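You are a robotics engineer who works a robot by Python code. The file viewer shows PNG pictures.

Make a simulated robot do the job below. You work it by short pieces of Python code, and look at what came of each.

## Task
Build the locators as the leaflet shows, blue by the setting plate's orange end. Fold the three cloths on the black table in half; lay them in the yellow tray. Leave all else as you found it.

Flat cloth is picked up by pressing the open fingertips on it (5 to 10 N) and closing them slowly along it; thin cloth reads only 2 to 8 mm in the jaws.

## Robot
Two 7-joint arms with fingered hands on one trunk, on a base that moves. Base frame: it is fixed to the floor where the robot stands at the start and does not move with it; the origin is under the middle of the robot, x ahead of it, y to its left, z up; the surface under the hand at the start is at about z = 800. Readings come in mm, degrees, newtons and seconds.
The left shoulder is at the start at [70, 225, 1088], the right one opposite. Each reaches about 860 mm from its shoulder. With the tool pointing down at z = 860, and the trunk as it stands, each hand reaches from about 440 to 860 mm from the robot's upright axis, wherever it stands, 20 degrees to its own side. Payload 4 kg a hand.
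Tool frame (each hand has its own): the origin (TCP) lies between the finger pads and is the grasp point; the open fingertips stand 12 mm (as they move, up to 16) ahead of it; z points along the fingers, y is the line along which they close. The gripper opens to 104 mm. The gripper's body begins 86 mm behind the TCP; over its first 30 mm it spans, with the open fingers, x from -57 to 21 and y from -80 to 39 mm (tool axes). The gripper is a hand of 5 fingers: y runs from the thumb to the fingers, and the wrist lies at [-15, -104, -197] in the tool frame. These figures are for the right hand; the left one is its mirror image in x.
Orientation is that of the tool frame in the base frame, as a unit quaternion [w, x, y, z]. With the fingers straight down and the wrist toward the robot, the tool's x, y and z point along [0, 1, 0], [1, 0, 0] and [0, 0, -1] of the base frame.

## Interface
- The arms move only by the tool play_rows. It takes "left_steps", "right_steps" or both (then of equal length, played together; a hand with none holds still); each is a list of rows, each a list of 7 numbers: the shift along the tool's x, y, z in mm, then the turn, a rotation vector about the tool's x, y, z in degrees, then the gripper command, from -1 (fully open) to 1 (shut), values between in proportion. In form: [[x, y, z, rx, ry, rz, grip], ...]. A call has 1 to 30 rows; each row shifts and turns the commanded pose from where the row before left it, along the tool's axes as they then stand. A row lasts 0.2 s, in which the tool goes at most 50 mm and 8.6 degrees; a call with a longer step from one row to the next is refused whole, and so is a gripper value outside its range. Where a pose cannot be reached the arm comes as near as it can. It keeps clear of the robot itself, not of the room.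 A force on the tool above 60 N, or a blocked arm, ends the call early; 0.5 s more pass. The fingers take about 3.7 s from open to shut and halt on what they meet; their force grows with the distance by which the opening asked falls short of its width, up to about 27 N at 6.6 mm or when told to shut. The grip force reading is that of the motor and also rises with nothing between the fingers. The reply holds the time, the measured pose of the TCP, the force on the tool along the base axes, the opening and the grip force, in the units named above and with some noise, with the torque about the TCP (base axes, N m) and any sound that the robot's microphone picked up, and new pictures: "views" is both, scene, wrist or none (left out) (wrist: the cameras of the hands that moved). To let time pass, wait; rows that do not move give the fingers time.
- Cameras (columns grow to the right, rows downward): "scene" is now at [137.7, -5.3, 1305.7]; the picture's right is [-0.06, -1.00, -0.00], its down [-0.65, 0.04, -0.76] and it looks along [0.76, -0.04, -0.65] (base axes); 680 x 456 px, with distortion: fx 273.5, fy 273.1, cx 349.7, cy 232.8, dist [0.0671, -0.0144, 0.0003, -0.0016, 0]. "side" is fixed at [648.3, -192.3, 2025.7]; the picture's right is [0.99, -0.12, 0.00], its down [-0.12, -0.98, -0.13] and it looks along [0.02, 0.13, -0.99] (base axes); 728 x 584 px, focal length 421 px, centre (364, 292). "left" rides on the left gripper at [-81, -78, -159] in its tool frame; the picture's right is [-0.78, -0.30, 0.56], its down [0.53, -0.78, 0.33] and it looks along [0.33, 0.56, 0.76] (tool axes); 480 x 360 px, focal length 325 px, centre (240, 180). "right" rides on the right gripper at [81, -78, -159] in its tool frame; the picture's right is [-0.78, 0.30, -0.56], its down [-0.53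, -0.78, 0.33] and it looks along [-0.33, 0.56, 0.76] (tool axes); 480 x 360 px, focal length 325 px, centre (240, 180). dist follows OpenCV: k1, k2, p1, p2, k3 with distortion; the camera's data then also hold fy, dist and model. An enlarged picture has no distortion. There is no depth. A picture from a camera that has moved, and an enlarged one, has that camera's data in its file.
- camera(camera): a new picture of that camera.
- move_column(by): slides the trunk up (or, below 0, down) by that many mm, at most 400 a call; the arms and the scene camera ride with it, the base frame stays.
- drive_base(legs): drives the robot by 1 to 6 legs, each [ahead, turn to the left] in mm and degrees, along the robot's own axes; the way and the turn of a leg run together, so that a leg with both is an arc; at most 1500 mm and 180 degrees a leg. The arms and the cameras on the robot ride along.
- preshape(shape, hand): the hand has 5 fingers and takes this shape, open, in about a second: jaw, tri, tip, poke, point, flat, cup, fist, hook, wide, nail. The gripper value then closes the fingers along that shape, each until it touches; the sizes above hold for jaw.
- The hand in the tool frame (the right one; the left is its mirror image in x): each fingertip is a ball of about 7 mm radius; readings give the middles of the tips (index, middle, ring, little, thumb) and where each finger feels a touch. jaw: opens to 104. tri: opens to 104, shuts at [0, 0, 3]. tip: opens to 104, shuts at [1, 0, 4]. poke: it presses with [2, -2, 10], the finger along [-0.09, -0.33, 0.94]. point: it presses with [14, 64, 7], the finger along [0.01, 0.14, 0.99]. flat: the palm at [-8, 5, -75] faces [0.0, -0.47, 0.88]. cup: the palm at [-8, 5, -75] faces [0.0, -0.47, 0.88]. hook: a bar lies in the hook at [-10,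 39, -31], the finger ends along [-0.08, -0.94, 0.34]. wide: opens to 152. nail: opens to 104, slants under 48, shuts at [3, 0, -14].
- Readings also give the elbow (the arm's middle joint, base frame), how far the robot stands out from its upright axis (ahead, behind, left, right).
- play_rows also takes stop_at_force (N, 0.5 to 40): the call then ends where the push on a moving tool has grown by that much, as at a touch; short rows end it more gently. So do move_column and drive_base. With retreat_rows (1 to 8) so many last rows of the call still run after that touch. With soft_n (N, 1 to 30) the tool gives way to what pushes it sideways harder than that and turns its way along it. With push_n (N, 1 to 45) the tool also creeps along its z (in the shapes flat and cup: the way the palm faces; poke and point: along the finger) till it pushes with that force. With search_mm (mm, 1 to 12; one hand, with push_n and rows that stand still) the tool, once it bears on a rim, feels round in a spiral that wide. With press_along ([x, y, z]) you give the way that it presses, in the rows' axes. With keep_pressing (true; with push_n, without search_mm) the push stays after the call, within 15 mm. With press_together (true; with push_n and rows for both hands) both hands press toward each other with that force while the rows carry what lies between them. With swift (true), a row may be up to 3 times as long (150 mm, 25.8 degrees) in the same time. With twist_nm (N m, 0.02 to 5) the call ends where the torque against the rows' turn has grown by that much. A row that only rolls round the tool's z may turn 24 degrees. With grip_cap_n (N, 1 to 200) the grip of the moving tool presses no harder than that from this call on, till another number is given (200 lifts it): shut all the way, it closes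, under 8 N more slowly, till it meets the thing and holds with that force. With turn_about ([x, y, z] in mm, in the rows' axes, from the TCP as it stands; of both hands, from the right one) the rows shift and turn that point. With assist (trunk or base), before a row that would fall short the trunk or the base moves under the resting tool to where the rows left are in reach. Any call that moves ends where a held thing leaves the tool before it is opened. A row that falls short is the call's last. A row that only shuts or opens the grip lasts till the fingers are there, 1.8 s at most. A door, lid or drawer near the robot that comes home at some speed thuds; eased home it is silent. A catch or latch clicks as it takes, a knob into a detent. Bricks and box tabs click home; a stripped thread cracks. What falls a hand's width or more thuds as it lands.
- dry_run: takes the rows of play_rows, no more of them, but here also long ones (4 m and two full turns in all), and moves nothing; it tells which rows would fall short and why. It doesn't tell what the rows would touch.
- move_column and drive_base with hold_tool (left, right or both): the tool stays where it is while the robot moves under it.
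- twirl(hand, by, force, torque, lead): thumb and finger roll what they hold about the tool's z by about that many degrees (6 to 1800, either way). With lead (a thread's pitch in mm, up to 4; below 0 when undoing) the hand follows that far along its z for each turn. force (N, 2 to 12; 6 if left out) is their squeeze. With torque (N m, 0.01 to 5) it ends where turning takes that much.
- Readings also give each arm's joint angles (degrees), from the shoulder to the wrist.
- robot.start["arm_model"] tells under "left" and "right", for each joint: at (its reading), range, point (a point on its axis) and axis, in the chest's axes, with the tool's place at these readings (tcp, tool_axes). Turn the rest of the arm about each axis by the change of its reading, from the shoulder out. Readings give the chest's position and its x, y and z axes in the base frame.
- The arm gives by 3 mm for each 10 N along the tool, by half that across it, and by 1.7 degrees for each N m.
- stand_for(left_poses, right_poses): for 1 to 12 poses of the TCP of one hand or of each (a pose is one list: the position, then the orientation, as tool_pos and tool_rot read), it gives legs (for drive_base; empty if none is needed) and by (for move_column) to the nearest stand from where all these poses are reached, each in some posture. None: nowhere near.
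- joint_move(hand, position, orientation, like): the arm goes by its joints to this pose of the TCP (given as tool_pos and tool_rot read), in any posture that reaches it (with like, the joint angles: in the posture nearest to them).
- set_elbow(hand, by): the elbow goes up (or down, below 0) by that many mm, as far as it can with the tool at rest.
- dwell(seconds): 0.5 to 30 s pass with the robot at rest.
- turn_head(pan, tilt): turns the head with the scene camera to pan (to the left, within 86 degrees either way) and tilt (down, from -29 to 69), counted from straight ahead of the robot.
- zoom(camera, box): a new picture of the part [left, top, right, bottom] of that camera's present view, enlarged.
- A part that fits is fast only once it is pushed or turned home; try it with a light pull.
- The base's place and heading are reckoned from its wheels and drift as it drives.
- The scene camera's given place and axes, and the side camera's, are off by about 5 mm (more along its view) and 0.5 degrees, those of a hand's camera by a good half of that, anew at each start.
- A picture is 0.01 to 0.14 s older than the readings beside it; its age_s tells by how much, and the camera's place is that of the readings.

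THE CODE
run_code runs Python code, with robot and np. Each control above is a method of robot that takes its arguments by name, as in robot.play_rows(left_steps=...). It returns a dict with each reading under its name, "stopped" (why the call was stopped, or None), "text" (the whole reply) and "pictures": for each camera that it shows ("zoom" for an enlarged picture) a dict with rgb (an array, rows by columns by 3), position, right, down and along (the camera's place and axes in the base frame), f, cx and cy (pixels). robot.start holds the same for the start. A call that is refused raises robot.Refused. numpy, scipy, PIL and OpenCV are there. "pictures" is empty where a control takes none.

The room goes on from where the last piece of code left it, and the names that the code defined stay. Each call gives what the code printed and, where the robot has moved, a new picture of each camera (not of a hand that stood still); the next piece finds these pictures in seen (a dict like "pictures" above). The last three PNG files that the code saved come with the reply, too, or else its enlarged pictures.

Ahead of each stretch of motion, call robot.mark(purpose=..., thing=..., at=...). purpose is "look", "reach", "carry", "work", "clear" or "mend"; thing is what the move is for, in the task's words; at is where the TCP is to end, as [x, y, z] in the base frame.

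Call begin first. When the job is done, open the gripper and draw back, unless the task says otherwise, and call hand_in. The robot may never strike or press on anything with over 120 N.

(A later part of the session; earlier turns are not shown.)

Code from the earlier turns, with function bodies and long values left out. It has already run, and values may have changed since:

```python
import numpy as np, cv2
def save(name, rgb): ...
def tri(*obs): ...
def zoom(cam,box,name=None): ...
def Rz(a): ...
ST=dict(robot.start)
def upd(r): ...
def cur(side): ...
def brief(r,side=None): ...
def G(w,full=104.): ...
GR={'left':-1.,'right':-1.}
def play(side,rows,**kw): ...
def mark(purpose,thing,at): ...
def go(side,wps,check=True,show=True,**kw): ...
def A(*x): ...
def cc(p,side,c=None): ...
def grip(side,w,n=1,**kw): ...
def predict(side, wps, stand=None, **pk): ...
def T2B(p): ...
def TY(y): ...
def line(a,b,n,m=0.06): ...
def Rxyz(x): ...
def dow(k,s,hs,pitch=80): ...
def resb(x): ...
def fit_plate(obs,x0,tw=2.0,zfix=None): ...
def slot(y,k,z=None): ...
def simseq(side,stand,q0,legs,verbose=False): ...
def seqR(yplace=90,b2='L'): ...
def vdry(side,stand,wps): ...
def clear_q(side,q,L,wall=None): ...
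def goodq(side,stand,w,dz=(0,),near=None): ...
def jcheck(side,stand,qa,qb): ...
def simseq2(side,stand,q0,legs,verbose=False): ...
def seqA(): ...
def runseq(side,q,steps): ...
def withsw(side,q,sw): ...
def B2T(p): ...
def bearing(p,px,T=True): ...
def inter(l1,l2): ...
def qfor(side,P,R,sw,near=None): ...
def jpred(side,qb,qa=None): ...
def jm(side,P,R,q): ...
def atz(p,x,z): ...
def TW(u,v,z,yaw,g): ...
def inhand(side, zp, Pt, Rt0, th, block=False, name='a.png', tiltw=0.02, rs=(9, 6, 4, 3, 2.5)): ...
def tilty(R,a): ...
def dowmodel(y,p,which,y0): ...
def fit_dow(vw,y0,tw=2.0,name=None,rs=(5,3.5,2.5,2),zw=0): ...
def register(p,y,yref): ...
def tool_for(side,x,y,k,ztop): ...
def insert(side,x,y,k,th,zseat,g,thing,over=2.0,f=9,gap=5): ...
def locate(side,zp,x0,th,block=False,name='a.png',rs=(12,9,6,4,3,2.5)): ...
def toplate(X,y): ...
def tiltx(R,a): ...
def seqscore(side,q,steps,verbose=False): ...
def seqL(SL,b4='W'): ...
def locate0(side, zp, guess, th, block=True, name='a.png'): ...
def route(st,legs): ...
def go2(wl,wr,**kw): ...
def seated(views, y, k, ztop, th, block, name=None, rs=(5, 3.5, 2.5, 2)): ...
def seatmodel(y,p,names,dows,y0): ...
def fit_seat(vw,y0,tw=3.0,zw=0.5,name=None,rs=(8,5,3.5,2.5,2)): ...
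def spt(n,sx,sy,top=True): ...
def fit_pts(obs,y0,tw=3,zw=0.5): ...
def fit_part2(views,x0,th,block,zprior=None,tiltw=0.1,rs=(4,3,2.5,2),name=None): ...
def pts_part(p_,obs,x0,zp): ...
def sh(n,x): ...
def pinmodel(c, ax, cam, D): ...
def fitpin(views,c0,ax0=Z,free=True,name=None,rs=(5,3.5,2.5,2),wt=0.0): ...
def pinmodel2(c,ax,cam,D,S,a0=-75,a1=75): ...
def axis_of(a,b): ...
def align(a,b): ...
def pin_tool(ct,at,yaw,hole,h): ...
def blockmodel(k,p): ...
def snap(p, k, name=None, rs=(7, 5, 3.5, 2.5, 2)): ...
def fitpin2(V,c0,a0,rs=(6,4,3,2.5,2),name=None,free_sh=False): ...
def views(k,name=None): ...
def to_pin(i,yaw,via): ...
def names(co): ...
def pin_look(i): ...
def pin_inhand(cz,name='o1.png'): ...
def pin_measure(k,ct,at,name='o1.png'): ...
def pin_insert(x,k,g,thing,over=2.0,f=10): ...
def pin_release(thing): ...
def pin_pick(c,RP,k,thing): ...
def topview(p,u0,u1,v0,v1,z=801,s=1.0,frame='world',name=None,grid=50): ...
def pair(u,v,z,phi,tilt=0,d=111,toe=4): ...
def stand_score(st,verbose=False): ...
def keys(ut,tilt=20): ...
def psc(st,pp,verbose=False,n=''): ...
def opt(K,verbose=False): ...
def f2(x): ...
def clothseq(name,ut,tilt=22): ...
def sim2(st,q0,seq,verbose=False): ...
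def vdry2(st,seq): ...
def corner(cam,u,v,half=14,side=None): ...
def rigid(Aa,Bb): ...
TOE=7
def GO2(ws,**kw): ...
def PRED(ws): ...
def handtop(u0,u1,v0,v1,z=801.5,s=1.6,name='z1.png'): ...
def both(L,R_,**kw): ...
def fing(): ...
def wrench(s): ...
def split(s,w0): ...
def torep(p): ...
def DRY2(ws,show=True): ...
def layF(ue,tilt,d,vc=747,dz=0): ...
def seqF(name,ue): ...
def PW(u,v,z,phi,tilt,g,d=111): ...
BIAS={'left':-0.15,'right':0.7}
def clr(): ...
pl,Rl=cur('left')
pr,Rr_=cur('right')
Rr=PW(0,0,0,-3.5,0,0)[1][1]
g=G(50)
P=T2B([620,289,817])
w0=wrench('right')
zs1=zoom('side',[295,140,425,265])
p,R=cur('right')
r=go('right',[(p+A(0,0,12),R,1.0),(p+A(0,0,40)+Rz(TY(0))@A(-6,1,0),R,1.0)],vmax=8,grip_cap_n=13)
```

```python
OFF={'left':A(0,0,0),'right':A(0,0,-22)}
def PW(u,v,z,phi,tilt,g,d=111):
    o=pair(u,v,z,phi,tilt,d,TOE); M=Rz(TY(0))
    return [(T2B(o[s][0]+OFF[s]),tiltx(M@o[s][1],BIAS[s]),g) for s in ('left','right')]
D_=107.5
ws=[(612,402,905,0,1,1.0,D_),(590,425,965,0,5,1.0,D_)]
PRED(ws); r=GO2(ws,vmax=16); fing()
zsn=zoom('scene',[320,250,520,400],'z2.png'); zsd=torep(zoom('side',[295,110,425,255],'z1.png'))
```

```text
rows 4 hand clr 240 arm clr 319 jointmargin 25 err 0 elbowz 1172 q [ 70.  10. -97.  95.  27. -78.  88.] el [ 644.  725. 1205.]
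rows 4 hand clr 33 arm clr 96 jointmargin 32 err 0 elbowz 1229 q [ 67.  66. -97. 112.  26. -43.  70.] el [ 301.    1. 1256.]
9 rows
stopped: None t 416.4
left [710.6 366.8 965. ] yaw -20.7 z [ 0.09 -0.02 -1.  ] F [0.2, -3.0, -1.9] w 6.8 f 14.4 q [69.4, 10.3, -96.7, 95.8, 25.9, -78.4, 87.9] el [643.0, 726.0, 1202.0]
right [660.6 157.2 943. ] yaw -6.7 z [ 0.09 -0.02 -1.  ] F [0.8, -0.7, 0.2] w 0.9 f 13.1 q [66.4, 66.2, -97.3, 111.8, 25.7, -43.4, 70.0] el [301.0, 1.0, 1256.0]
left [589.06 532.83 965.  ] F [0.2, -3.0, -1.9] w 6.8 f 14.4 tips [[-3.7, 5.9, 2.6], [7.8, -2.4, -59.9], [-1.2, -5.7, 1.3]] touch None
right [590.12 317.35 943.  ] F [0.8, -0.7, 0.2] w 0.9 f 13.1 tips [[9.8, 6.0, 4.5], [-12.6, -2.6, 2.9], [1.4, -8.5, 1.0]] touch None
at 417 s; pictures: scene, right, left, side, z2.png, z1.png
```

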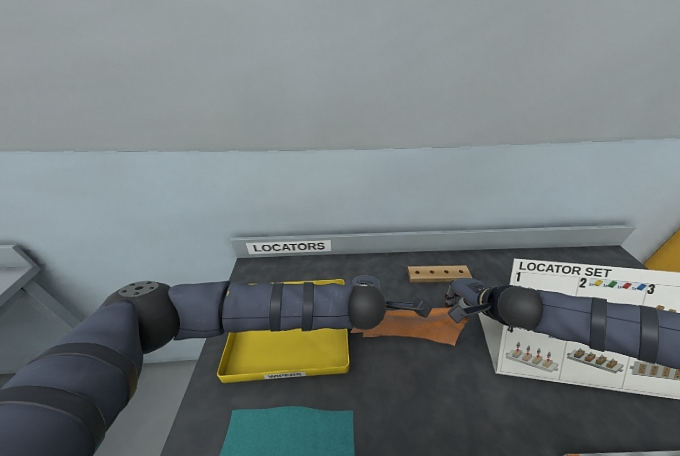

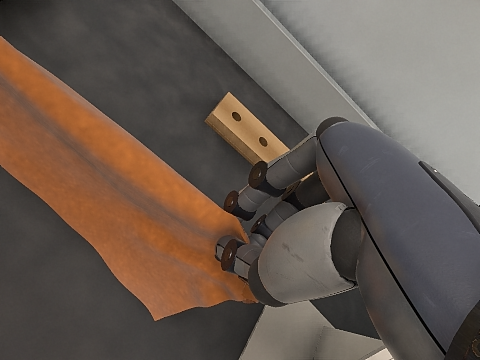

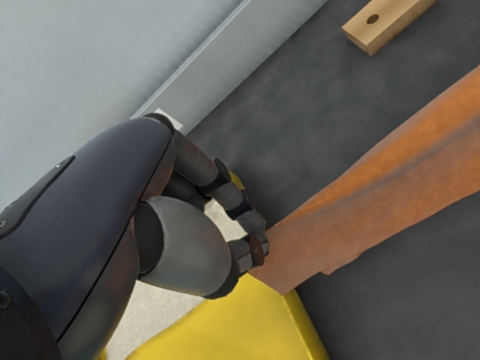

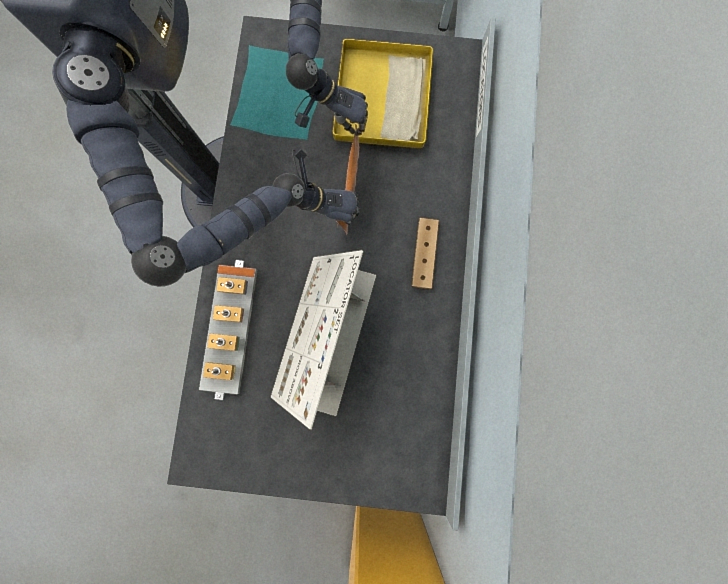

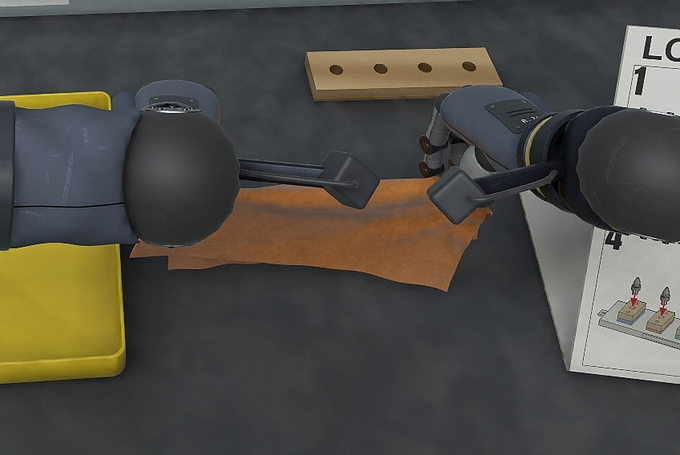

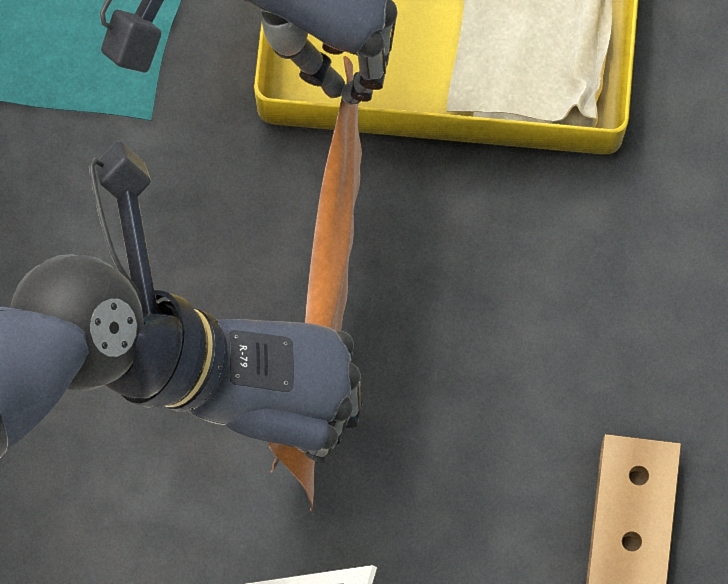

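```python
pr_=cc(seen['right'],'right'); pl_=cc(seen['left'],'left')
for n,o in (('near left',((pl_,283,295),(zsn,130,257))),('far left',((pl_,328,275),(zsn,168,269))),('near right',((pr_,155,321),(zsn,447,292))),('near right s',((pr_,155,321),(zsd,273,473))),('far right',((zsd,312,512),(zsn,477,239))),('fold right',((pr_,250,303),(zsn,493,213)))):
    X,e=tri(*o); print(n,B2T(X).round(),np.round(e,1))
zoom('side',[325,200,375,245],'z1.png'); zoom('scene',[420,290,490,355],'z2.png'); zoom('right',[130,200,300,340],'z3.png');
```

```text
near left [586. 573. 860.] [3.4 3.4]
far left [593. 539. 825.] [3.1 3.1]
near right [563. 293. 813.] [2. 2.]
near right s [560. 300. 828.] [0.9 0.9]
far right [592. 267. 853.] [2.9 2.9]
fold right [583. 268. 903.] [1.4 1.4]
at 417 s; pictures: z1.png, z2.png, z3.png
```

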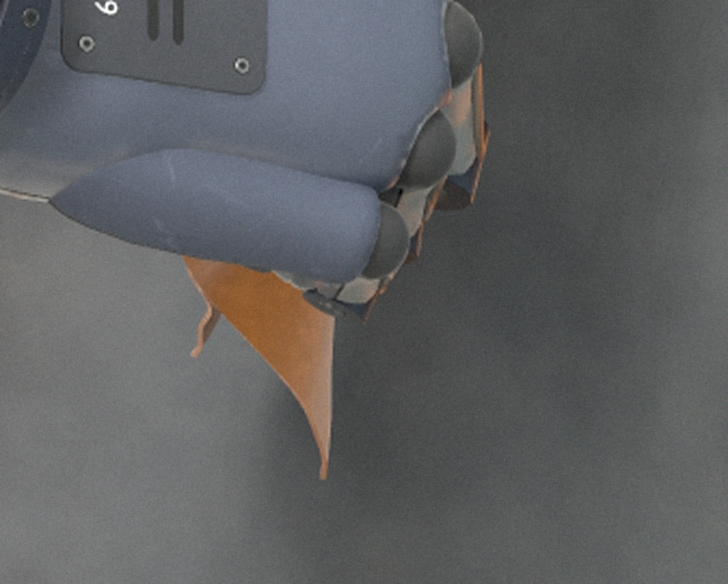

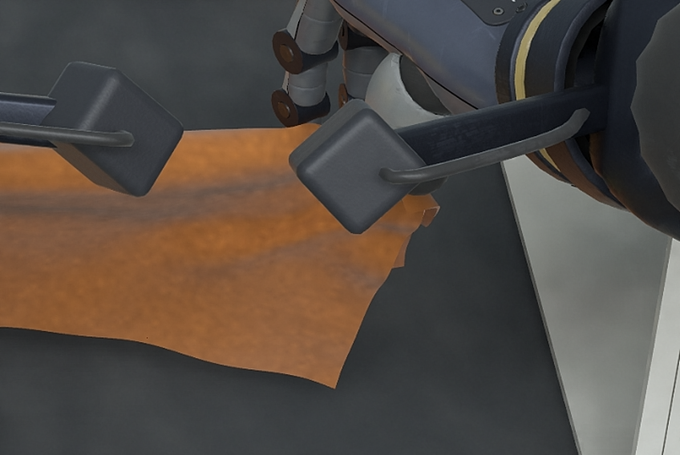

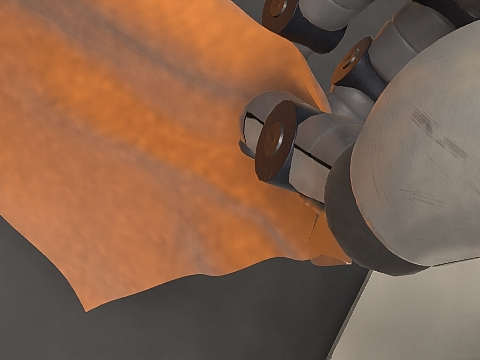

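```python
def PWo(u,v,z,phi,tilt,g,d,off):
    global OFF
    OFF={'left':A(0,0,0),'right':A(*off)}; return PW(u,v,z,phi,tilt,g,d)
def GO2o(ws,**kw):
    W_=[PWo(*w) for w in ws]
    for i,s in enumerate(('left','right')): predict(s,[w[i] for w in W_])
    return go2([w[0] for w in W_],[w[1] for w in W_],**kw)
mark('mend','orange cloth',T2B([665,520,828]))
ws=[(545,416,958,0,5,1.0,D_,(0,0,-14)),(530,412,940,0,5,1.0,D_,(0,0,-10)),(565,412,912,0,6,1.0,D_,(0,0,-10)),(615,412,876,0,7,1.0,D_,(0,0,-8)),(652,412,842,0,8,1.0,D_,(-3,0,-4)),(668,412,826,0,8,1.0,D_,(-6,0,0))]
r=GO2o(ws,vmax=20); fing()
zsn=zoom('scene',[340,270,520,390],'z2.png'); zs1=zoom('side',[295,140,425,265]); topview(zs1,450,770,220,600,s=2,name='z1.png',grid=25);
```

```text
rows 7 hand clr 226 arm clr 310 jointmargin 21 err 0 elbowz 1146 q [  59.   -2. -103.   56.   17.  -52.   88.] el [ 600.  662. 1146.]
rows 7 hand clr 40 arm clr 61 jointmargin 24 err 0 elbowz 1191 q [ 56.  50. -97.  81.  12. -27.  80.] el [ 362.   42. 1191.]
15 rows
stopped: None t 420.7
left [784.  335.  826.2] yaw -20.7 z [ 0.13 -0.03 -0.99] F [-1.5, -3.1, -0.1] w 6.8 f 13.7 q [59.2, -2.2, -102.9, 56.6, 17.2, -52.2, 87.7] el [601.0, 662.0, 1146.0]
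right [727.7 127.5 826.1] yaw -6.4 z [ 0.14 -0.04 -0.99] F [-0.2, -1.3, -0.1] w 0.9 f 12.8 q [56.3, 50.0, -97.0, 80.8, 12.4, -27.0, 78.3] el [362.0, 43.0, 1191.0]
left [667.9  519.32 826.2 ] F [-1.5, -3.1, -0.1] w 6.8 f 13.7 tips [[-3.7, 5.9, 2.6], [7.8, -2.4, -59.9], [-1.2, -5.7, 1.3]] touch None
right [662.35 304.38 826.1 ] F [-0.2, -1.3, -0.1] w 0.9 f 12.8 tips [[9.8, 6.0, 4.5], [-12.6, -2.6, 2.9], [1.4, -8.5, 1.0]] touch None
at 421 s; pictures: scene, right, left, side, z2.png, z1.png
```

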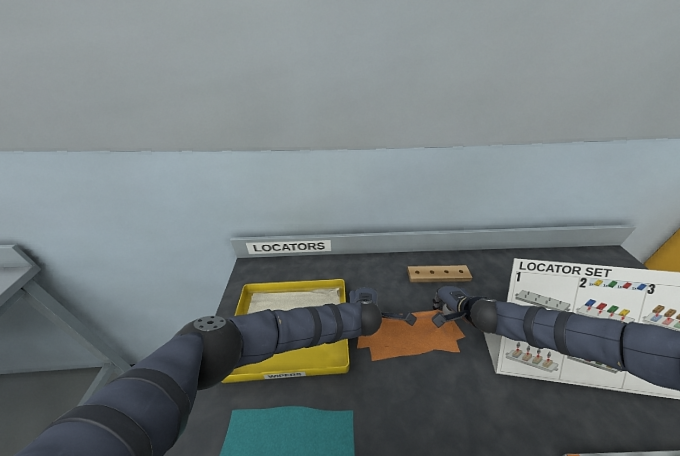

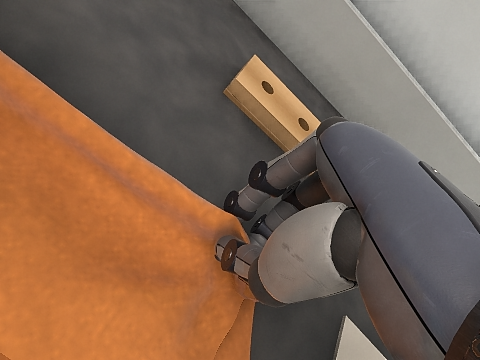

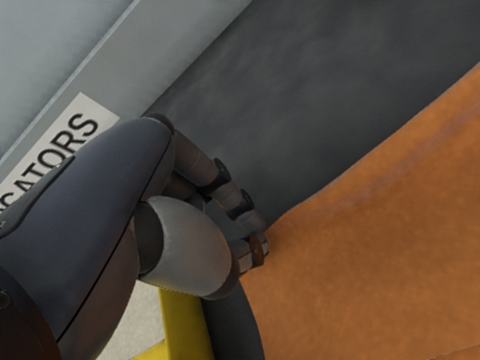

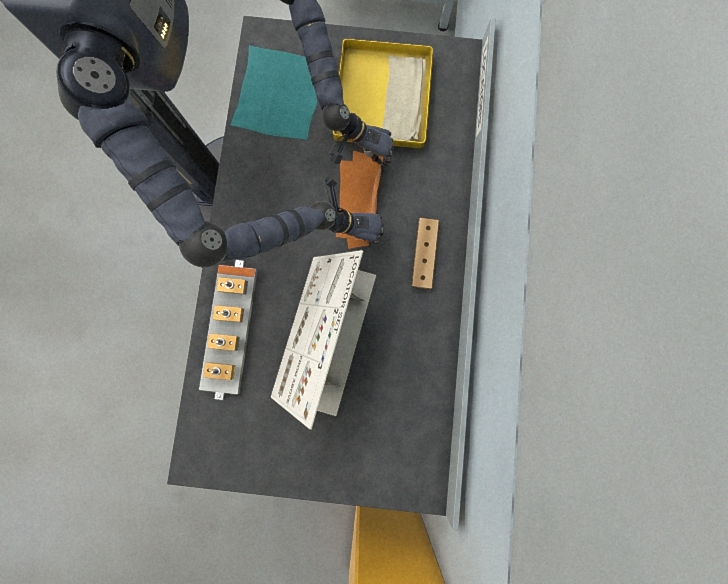

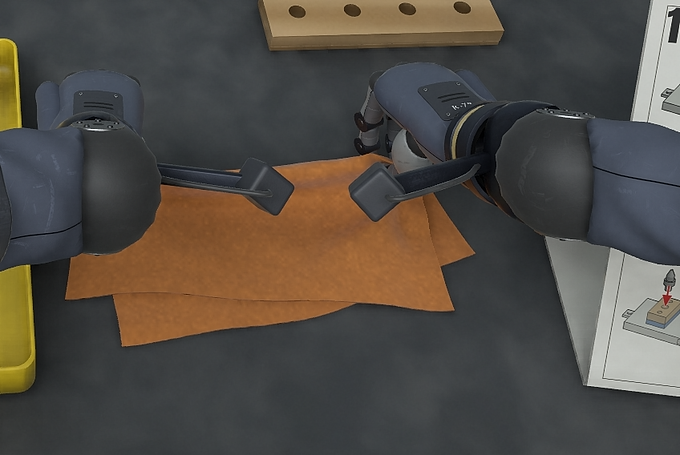

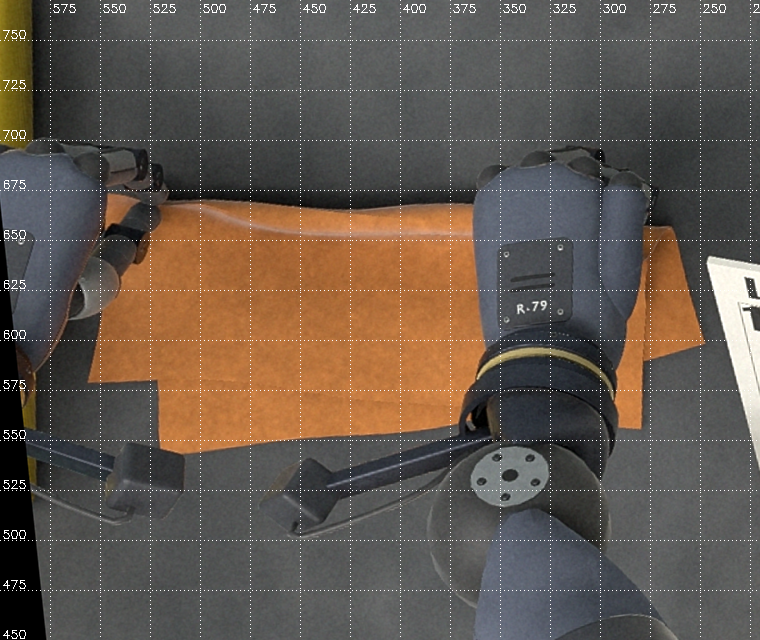

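```python
fing()
ps=robot.camera(camera='side')['pictures']['side']
pz=zoom('side',(200,100,520,420))
topview(pz,150,960,150,960,z=802,s=1.1,name='z1.png',grid=50)
psn=robot.camera(camera='scene')['pictures']['scene']; save('z2.png',cv2.resize(psn['rgb'],None,fx=1.6,fy=1.6,interpolation=cv2.INTER_CUBIC))
save('z3.png',ps['rgb'])
```

```text
left [667.9  519.32 826.2 ] F [-1.5, -3.1, -0.1] w 6.8 f 13.7 tips [[-3.7, 5.9, 2.6], [7.8, -2.4, -59.9], [-1.2, -5.7, 1.3]] touch None
right [662.35 304.38 826.1 ] F [-0.2, -1.3, -0.1] w 0.9 f 12.8 tips [[9.8, 6.0, 4.5], [-12.6, -2.6, 2.9], [1.4, -8.5, 1.0]] touch None
at 421 s; pictures: z1.png, z2.png, z3.png
```

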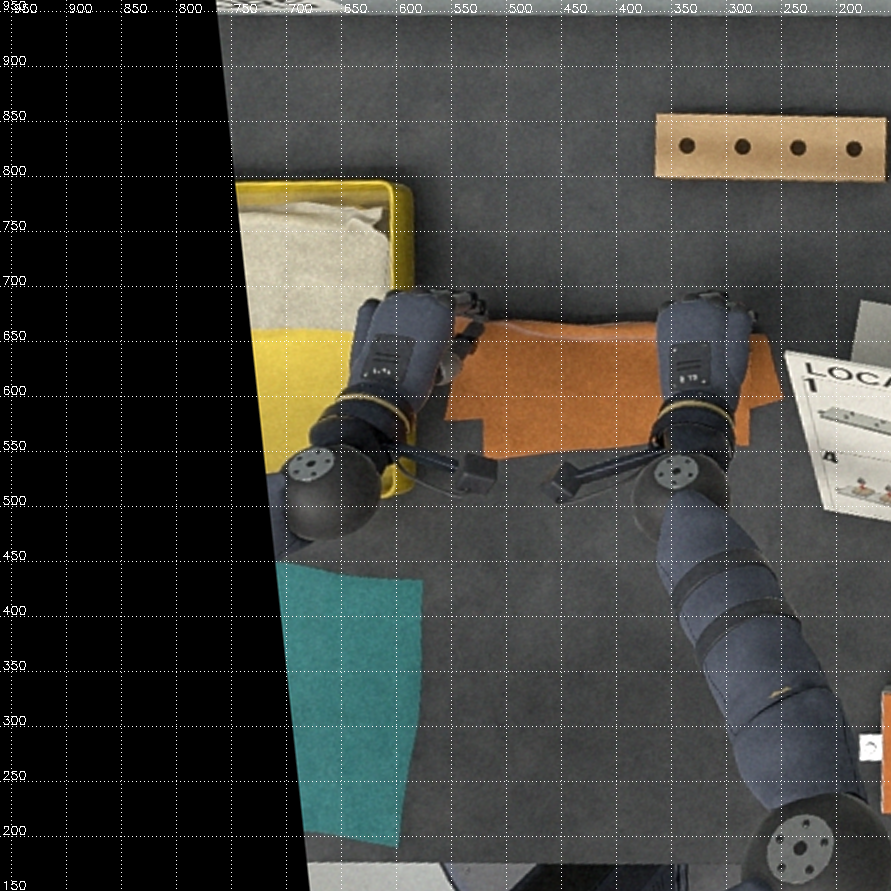

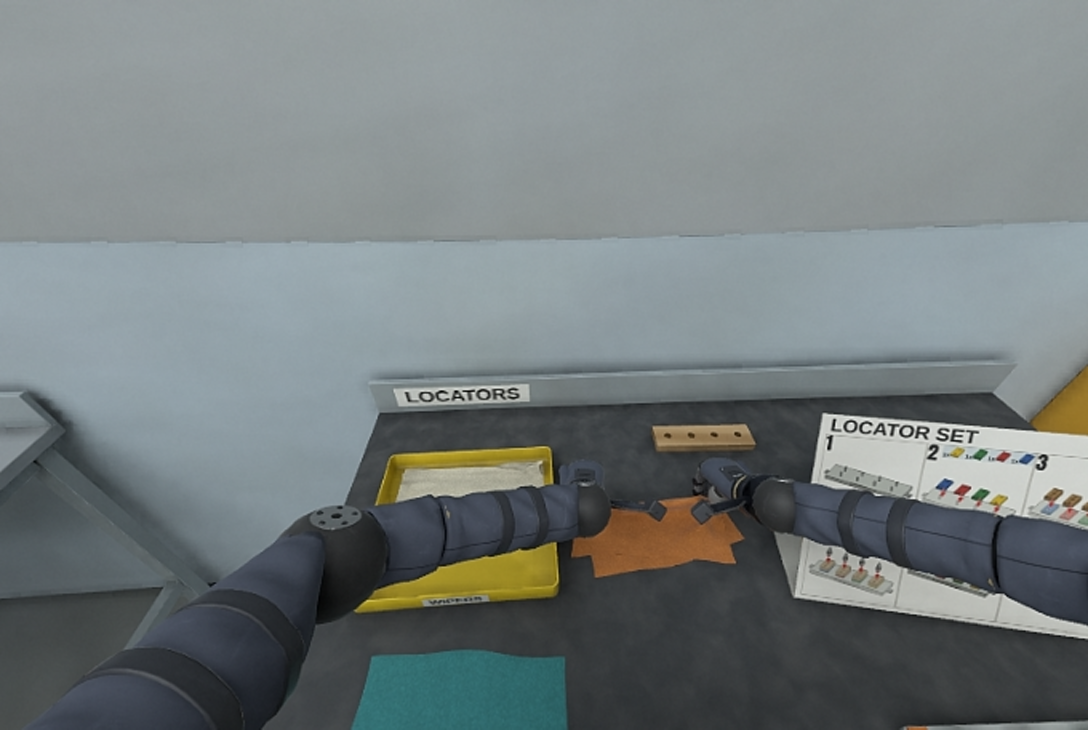

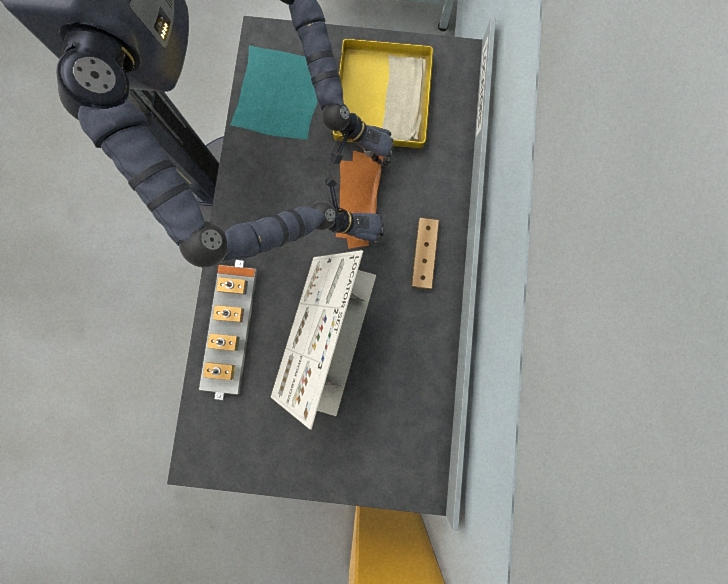

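```python
pz=zoom('side',(310,130,410,260))
topview(pz,490,730,220,600,z=802,s=3.0,name='z1.png',grid=25)
pl=robot.camera(camera='left')['pictures']['left']; pr=robot.camera(camera='right')['pictures']['right']
save('z2.png',np.hstack([cv2.resize(pl['rgb'],None,fx=1.6,fy=1.6,interpolation=cv2.INTER_CUBIC),cv2.resize(pr['rgb'],None,fx=1.6,fy=1.6,interpolation=cv2.INTER_CUBIC)]))
pz2=zoom('scene',(335,275,485,375),'z3.png')
```

```text
at 421 s; pictures: z1.png, z2.png, z3.png
```

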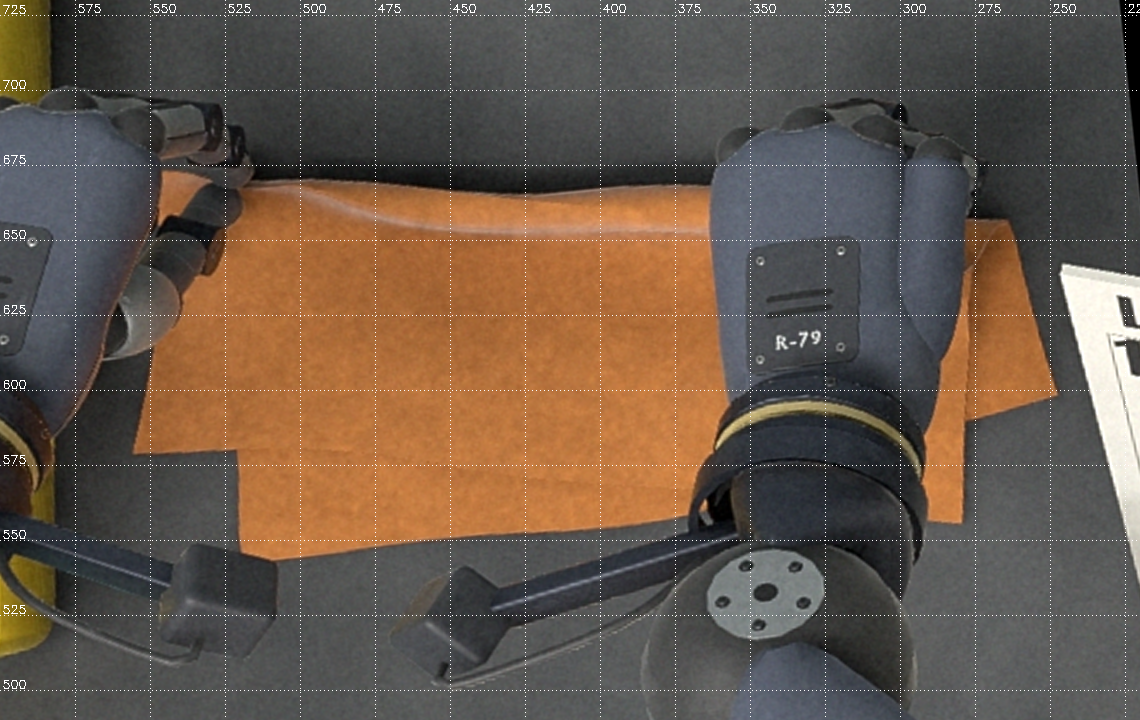

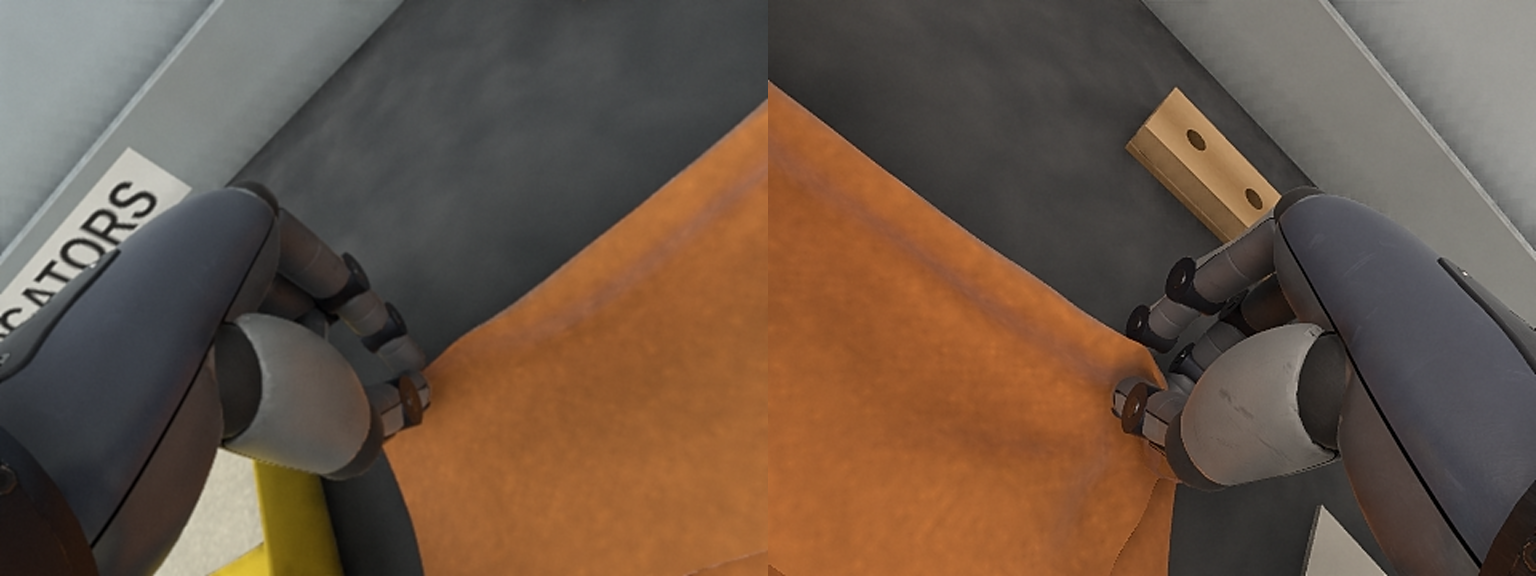

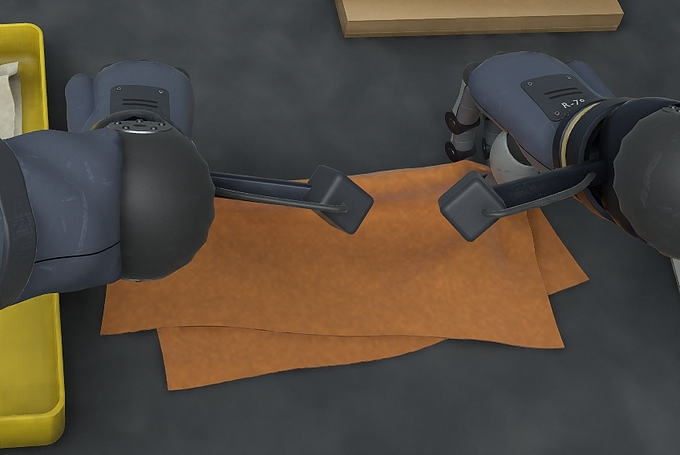

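```python
OFF={'left':A(0,0,0),'right':A(0,0,0)}
mark('mend','orange cloth',T2B(A(669,304,812)))
clr()
r=grip('right',34); brief(r,'right'); fing()
P,R=cur('right')
print([B2T(P+R@np.array(t)).round(1) for t in ST['right_fingertips']])
pz2=zoom('scene',(335,275,485,375),'z3.png')
```

```text
stopped: None t 421.8
right [727.4 127.4 826.2] yaw -6.4 z [ 0.14 -0.04 -0.99] F [-0.2, -1.2, -0.1] w 34.1 f 0.1 q [56.2, 50.1, -97.0, 80.9, 12.3, -27.0, 78.4] el [362.0, 42.0, 1191.0]
left [668.   519.34 826.5 ] F [-1.6, -3.1, 0.0] w 6.8 f 13.7 tips [[-3.7, 5.9, 2.6], [7.8, -2.4, -59.9], [-1.2, -5.7, 1.3]] touch None
right [662.08 304.22 826.2 ] F [-0.2, -1.2, -0.1] w 34.1 f 0.1 tips [[9.3, 23.4, 3.4], [-9.6, 24.1, 4.5], [0.1, -25.5, 2.8]] touch None
[array([684.4, 316.4, 825.9]), array([687.6, 297.7, 825.4]), array([650.3, 278.1, 881.3]), array([649.9, 267.2, 887. ]), array([637.4, 301.1, 819.8])]
at 422 s; pictures: scene, right, side, z3.png
```

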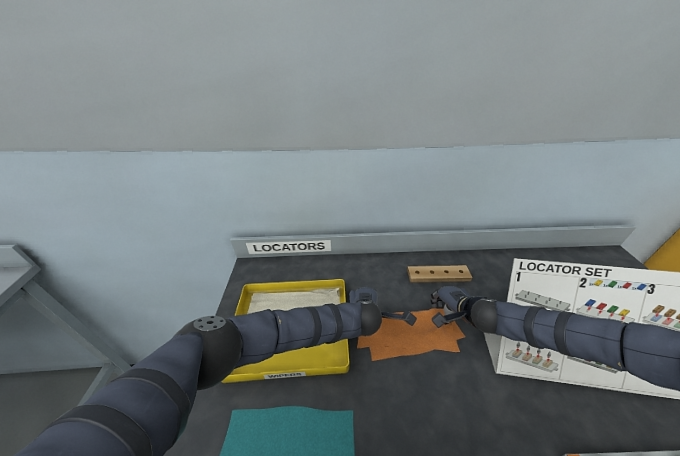

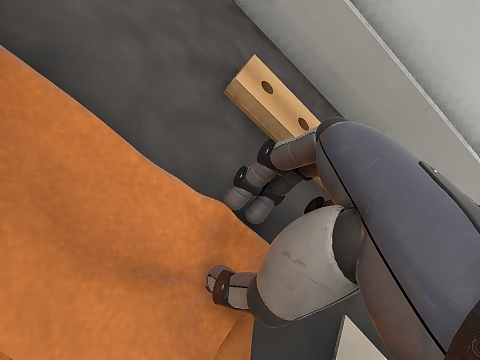

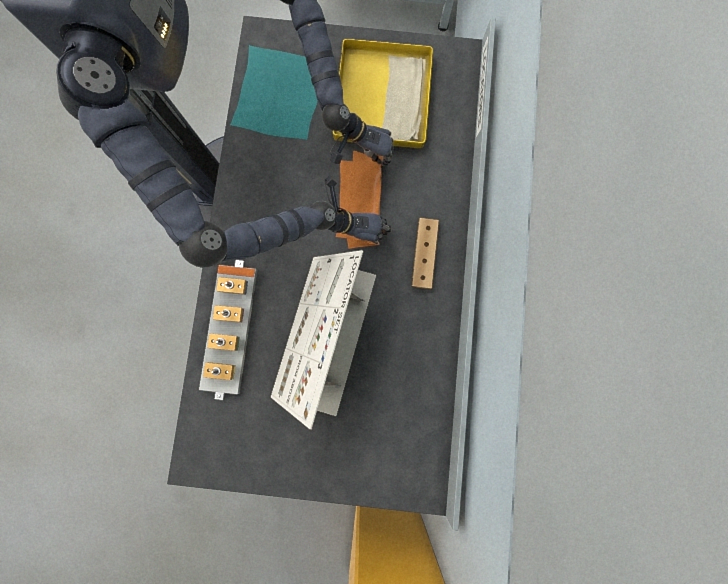

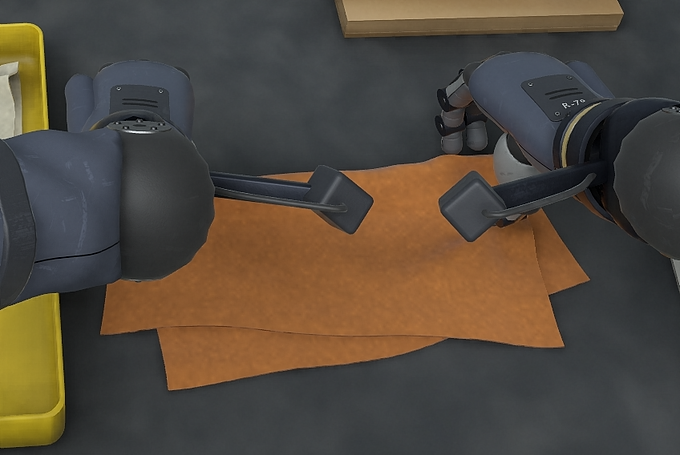

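```python
P,R=cur('right'); M=Rz(TY(0)); fw=M@A(1,0,0)
def rowd(R,dvec,g): 
    t=R.T@dvec; return [float(t[0]),float(t[1]),float(t[2]),0,0,0,g]
mark('mend','orange cloth',T2B(A(693,304,815)))
clr()
r=play('right',[rowd(R,fw*6+A(0,0,-3),G(34)),rowd(R,fw*1+A(0,0,-4),G(34))]); w0=wrench('right')
dn=list(map(float,R.T@A(0,0,-1)))
r=play('right',[[0,0,0,0,0,0,G(34)]]*2+[rowd(R,fw*6,G(34))]*4,push_n=4,press_along=dn); brief(r,'right'); fing(); split('right',w0)
P,R=cur('right')
print([B2T(P+R@np.array(t)).round(1) for t in ST['right_fingertips']])
pz2=zoom('scene',(335,275,485,375),'z3.png')
pz=zoom('side',(310,130,410,260))
topview(pz,490,760,220,600,z=802,s=3.0,name='z1.png',grid=25)
```

```text
stopped: None t 424.3
right [757.2 121.1 816.8] yaw -6.4 z [ 0.13 -0.04 -0.99] F [0.7, -0.4, 0.2] w 32.6 f 0.1 q [58.1, 44.9, -98.8, 71.5, 17.4, -22.8, 75.1] el [387.0, 59.0, 1185.0]
left [667.68 519.37 826.5 ] F [-1.2, -2.4, -0.4] w 6.8 f 14.0 tips [[-3.7, 5.9, 2.6], [7.8, -2.4, -59.9], [-1.2, -5.7, 1.3]] touch None
right [692.52 305.15 816.8 ] F [0.7, -0.4, 0.2] w 32.6 f 0.1 tips [[9.3, 23.4, 3.4], [-9.6, 24.1, 4.5], [0.2, -24.6, 2.8]] touch None
right dF [0.8 0.8 0.3] load at tool x,y [0. 0.]
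[array([714.8, 317.3, 816.4]), array([718. , 298.6, 815.9]), array([680.6, 279.8, 870.8]), array([680.6, 268.3, 877.8]), array([668.7, 302.2, 810.7])]
at 424 s; pictures: scene, right, side, z3.png, z1.png
```

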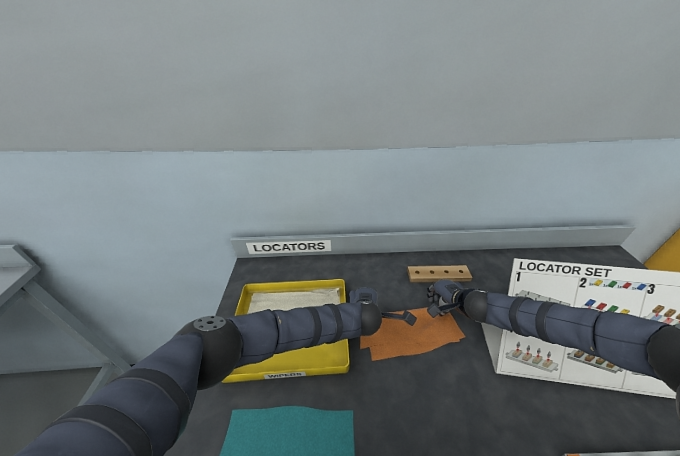

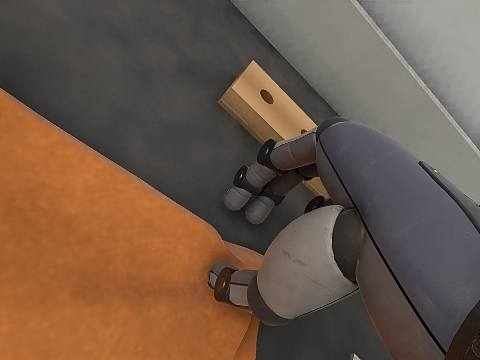

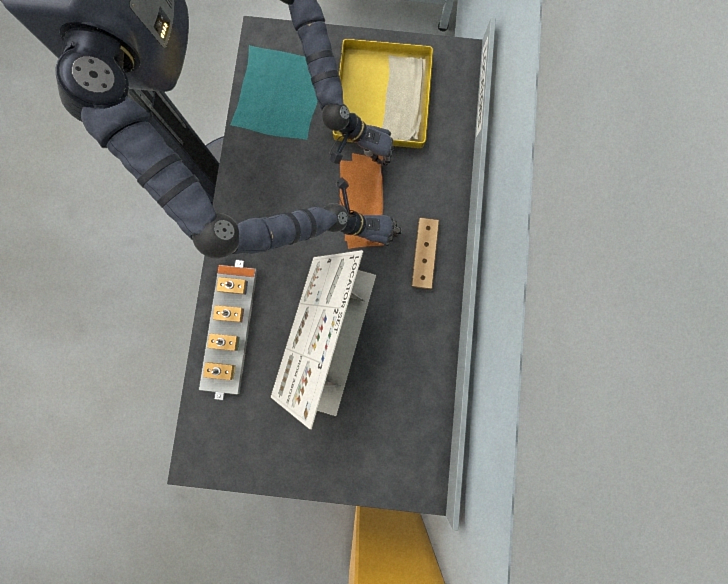

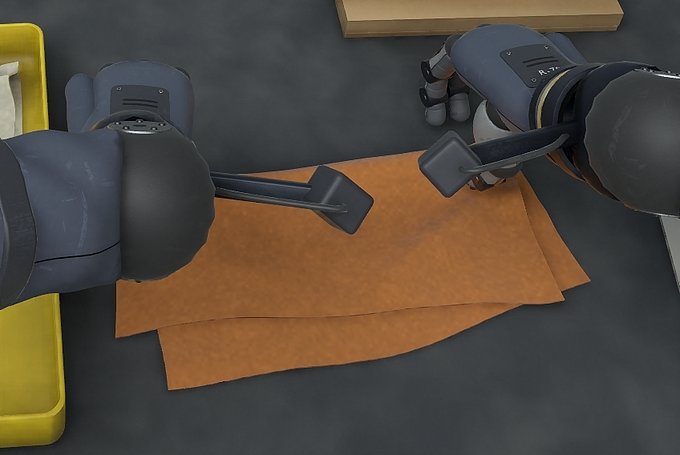

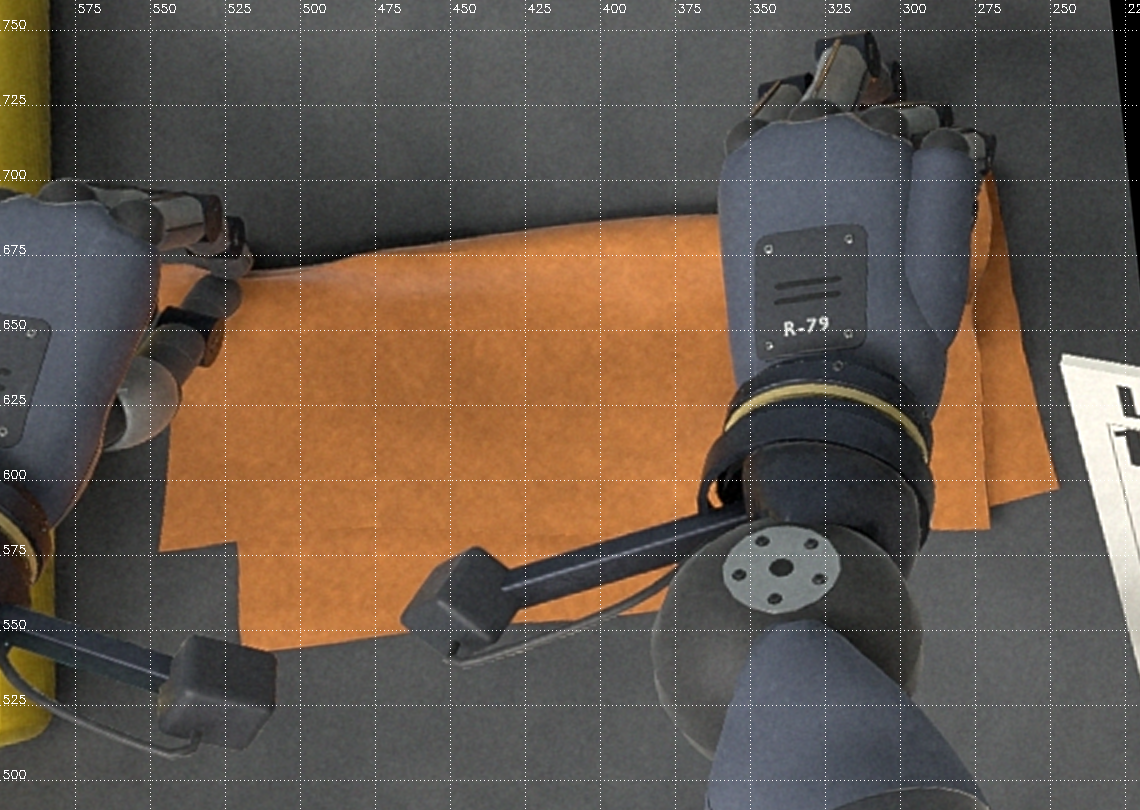

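```python
p=zoom('right',(130,150,330,360),'z2.png')
handtop(540,760,220,580,z=803,s=2.0,name='z1.png')
```

```text
at 424 s; pictures: z2.png, z1.png
```

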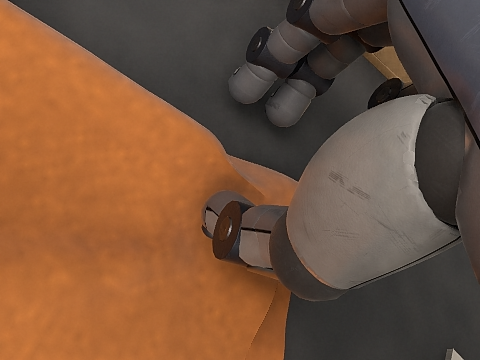

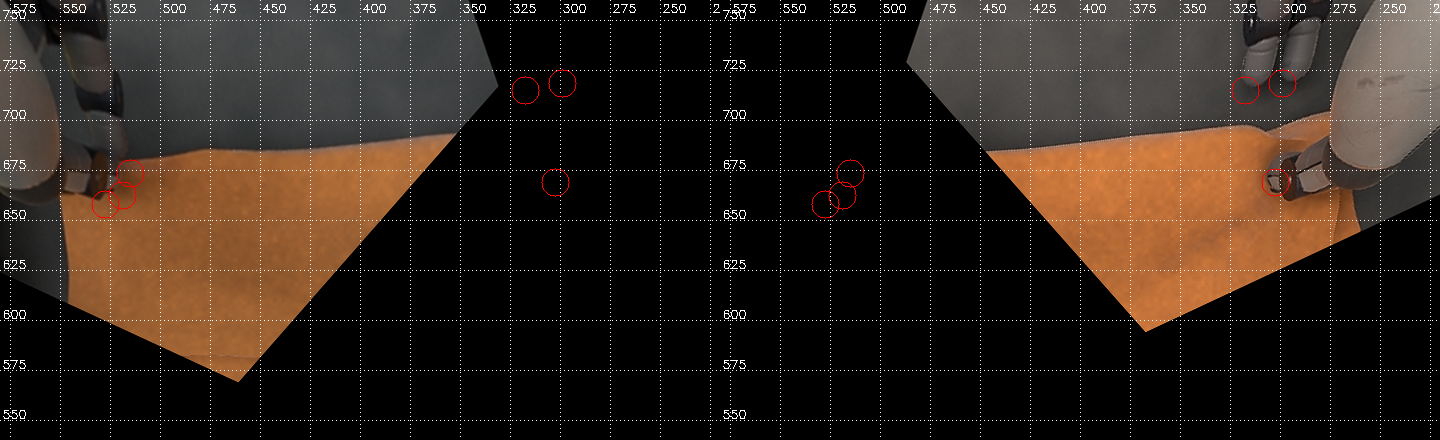

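```python
P,R=cur('right'); Rt=PW(690,412,813,0,0.5,1.0,D_)[1][1]
th=np.array(ST['right_fingertips'][4]); tw=P+R@th+fw*6
Pt=tw-Rt@th; print(B2T(Pt))
mark('mend','orange cloth',Pt)
clr()
r=go('right',[(Pt,Rt,G(34))],n=3,push_n=4.5)
fing()
r=play('right',[[0,0,0,0,0,0,1.0]]*3,push_n=6.5,grip_cap_n=22); brief(r,'right'); fing()
p=zoom('right',(130,150,330,360),'z2.png')
pz2=zoom('scene',(335,275,485,375),'z3.png')
```

```text
[699.12 305.04 813.79]
3 rows
stopped: None t 425.5
right [764.1 119.8 813.5] yaw -6.6 z [ 0.01  0.   -1.  ] F [0.5, -0.4, 2.9] w 33.2 f 0.1 q [68.3, 39.7, -113.9, 64.9, 43.4, -18.8, 62.8] el [426.0, 72.0, 1213.0]
left [667.64 519.56 826.6 ] F [-0.8, -2.8, 0.5] w 6.8 f 13.6 tips [[-3.7, 5.9, 2.6], [7.8, -2.4, -59.9], [-1.2, -5.7, 1.3]] touch None
right [699.54 305.52 813.5 ] F [0.5, -0.4, 2.9] w 33.2 f 0.1 tips [[9.3, 23.4, 3.4], [-9.6, 24.1, 4.5], [0.1, -26.9, 4.3]] touch None
stopped: None t 428.2
right [764.8 118.6 813.5] yaw -6.6 z [ 0.02 -0.   -1.  ] F [1.3, -2.4, 6.2] w 0.0 f 21.8 q [68.1, 39.7, -113.7, 64.6, 43.1, -18.7, 62.9] el [426.0, 72.0, 1212.0]
left [667.27 519.37 826.8 ] F [-0.8, -3.3, 0.4] w 6.8 f 13.7 tips [[-3.7, 5.9, 2.6], [7.8, -2.4, -59.9], [-1.2, -5.7, 1.3]] touch None
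right [700.5  304.52 813.5 ] F [1.3, -2.4, 6.2] w 0.0 f 21.8 tips [[10.2, 0.5, 4.1], [-9.2, 1.0, 3.2], [1.1, -8.5, 4.0]] touch None
at 428 s; pictures: scene, right, side, z2.png, z3.png
```

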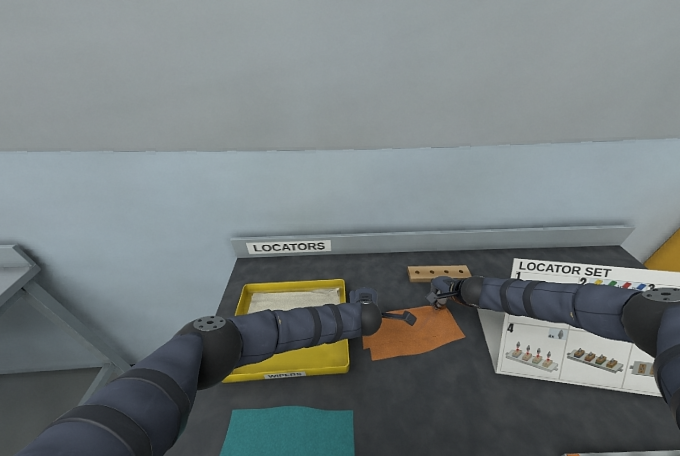

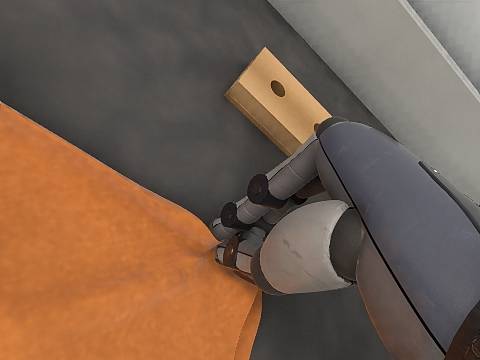

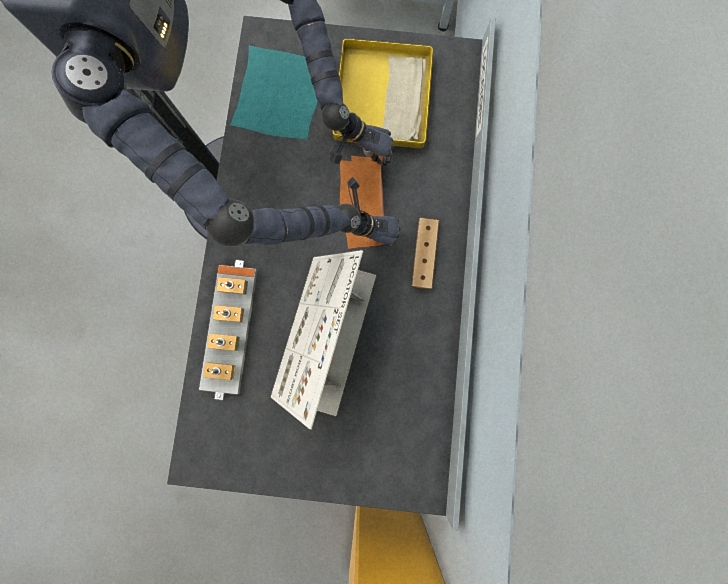

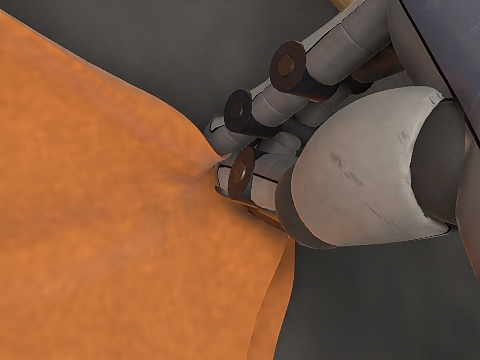

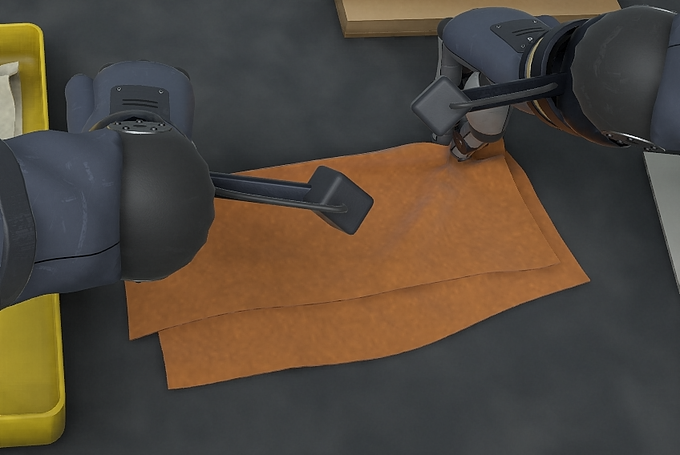

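```python
p=zoom('right',(180,200,290,300),'z2.png')
pz2=zoom('scene',(415,290,465,325),'z3.png')
pz=zoom('side',(310,130,410,260))
topview(pz,490,760,220,600,z=802,s=3.0,name='z1.png',grid=25)
```

```text
at 428 s; pictures: z2.png, z3.png, z1.png
```

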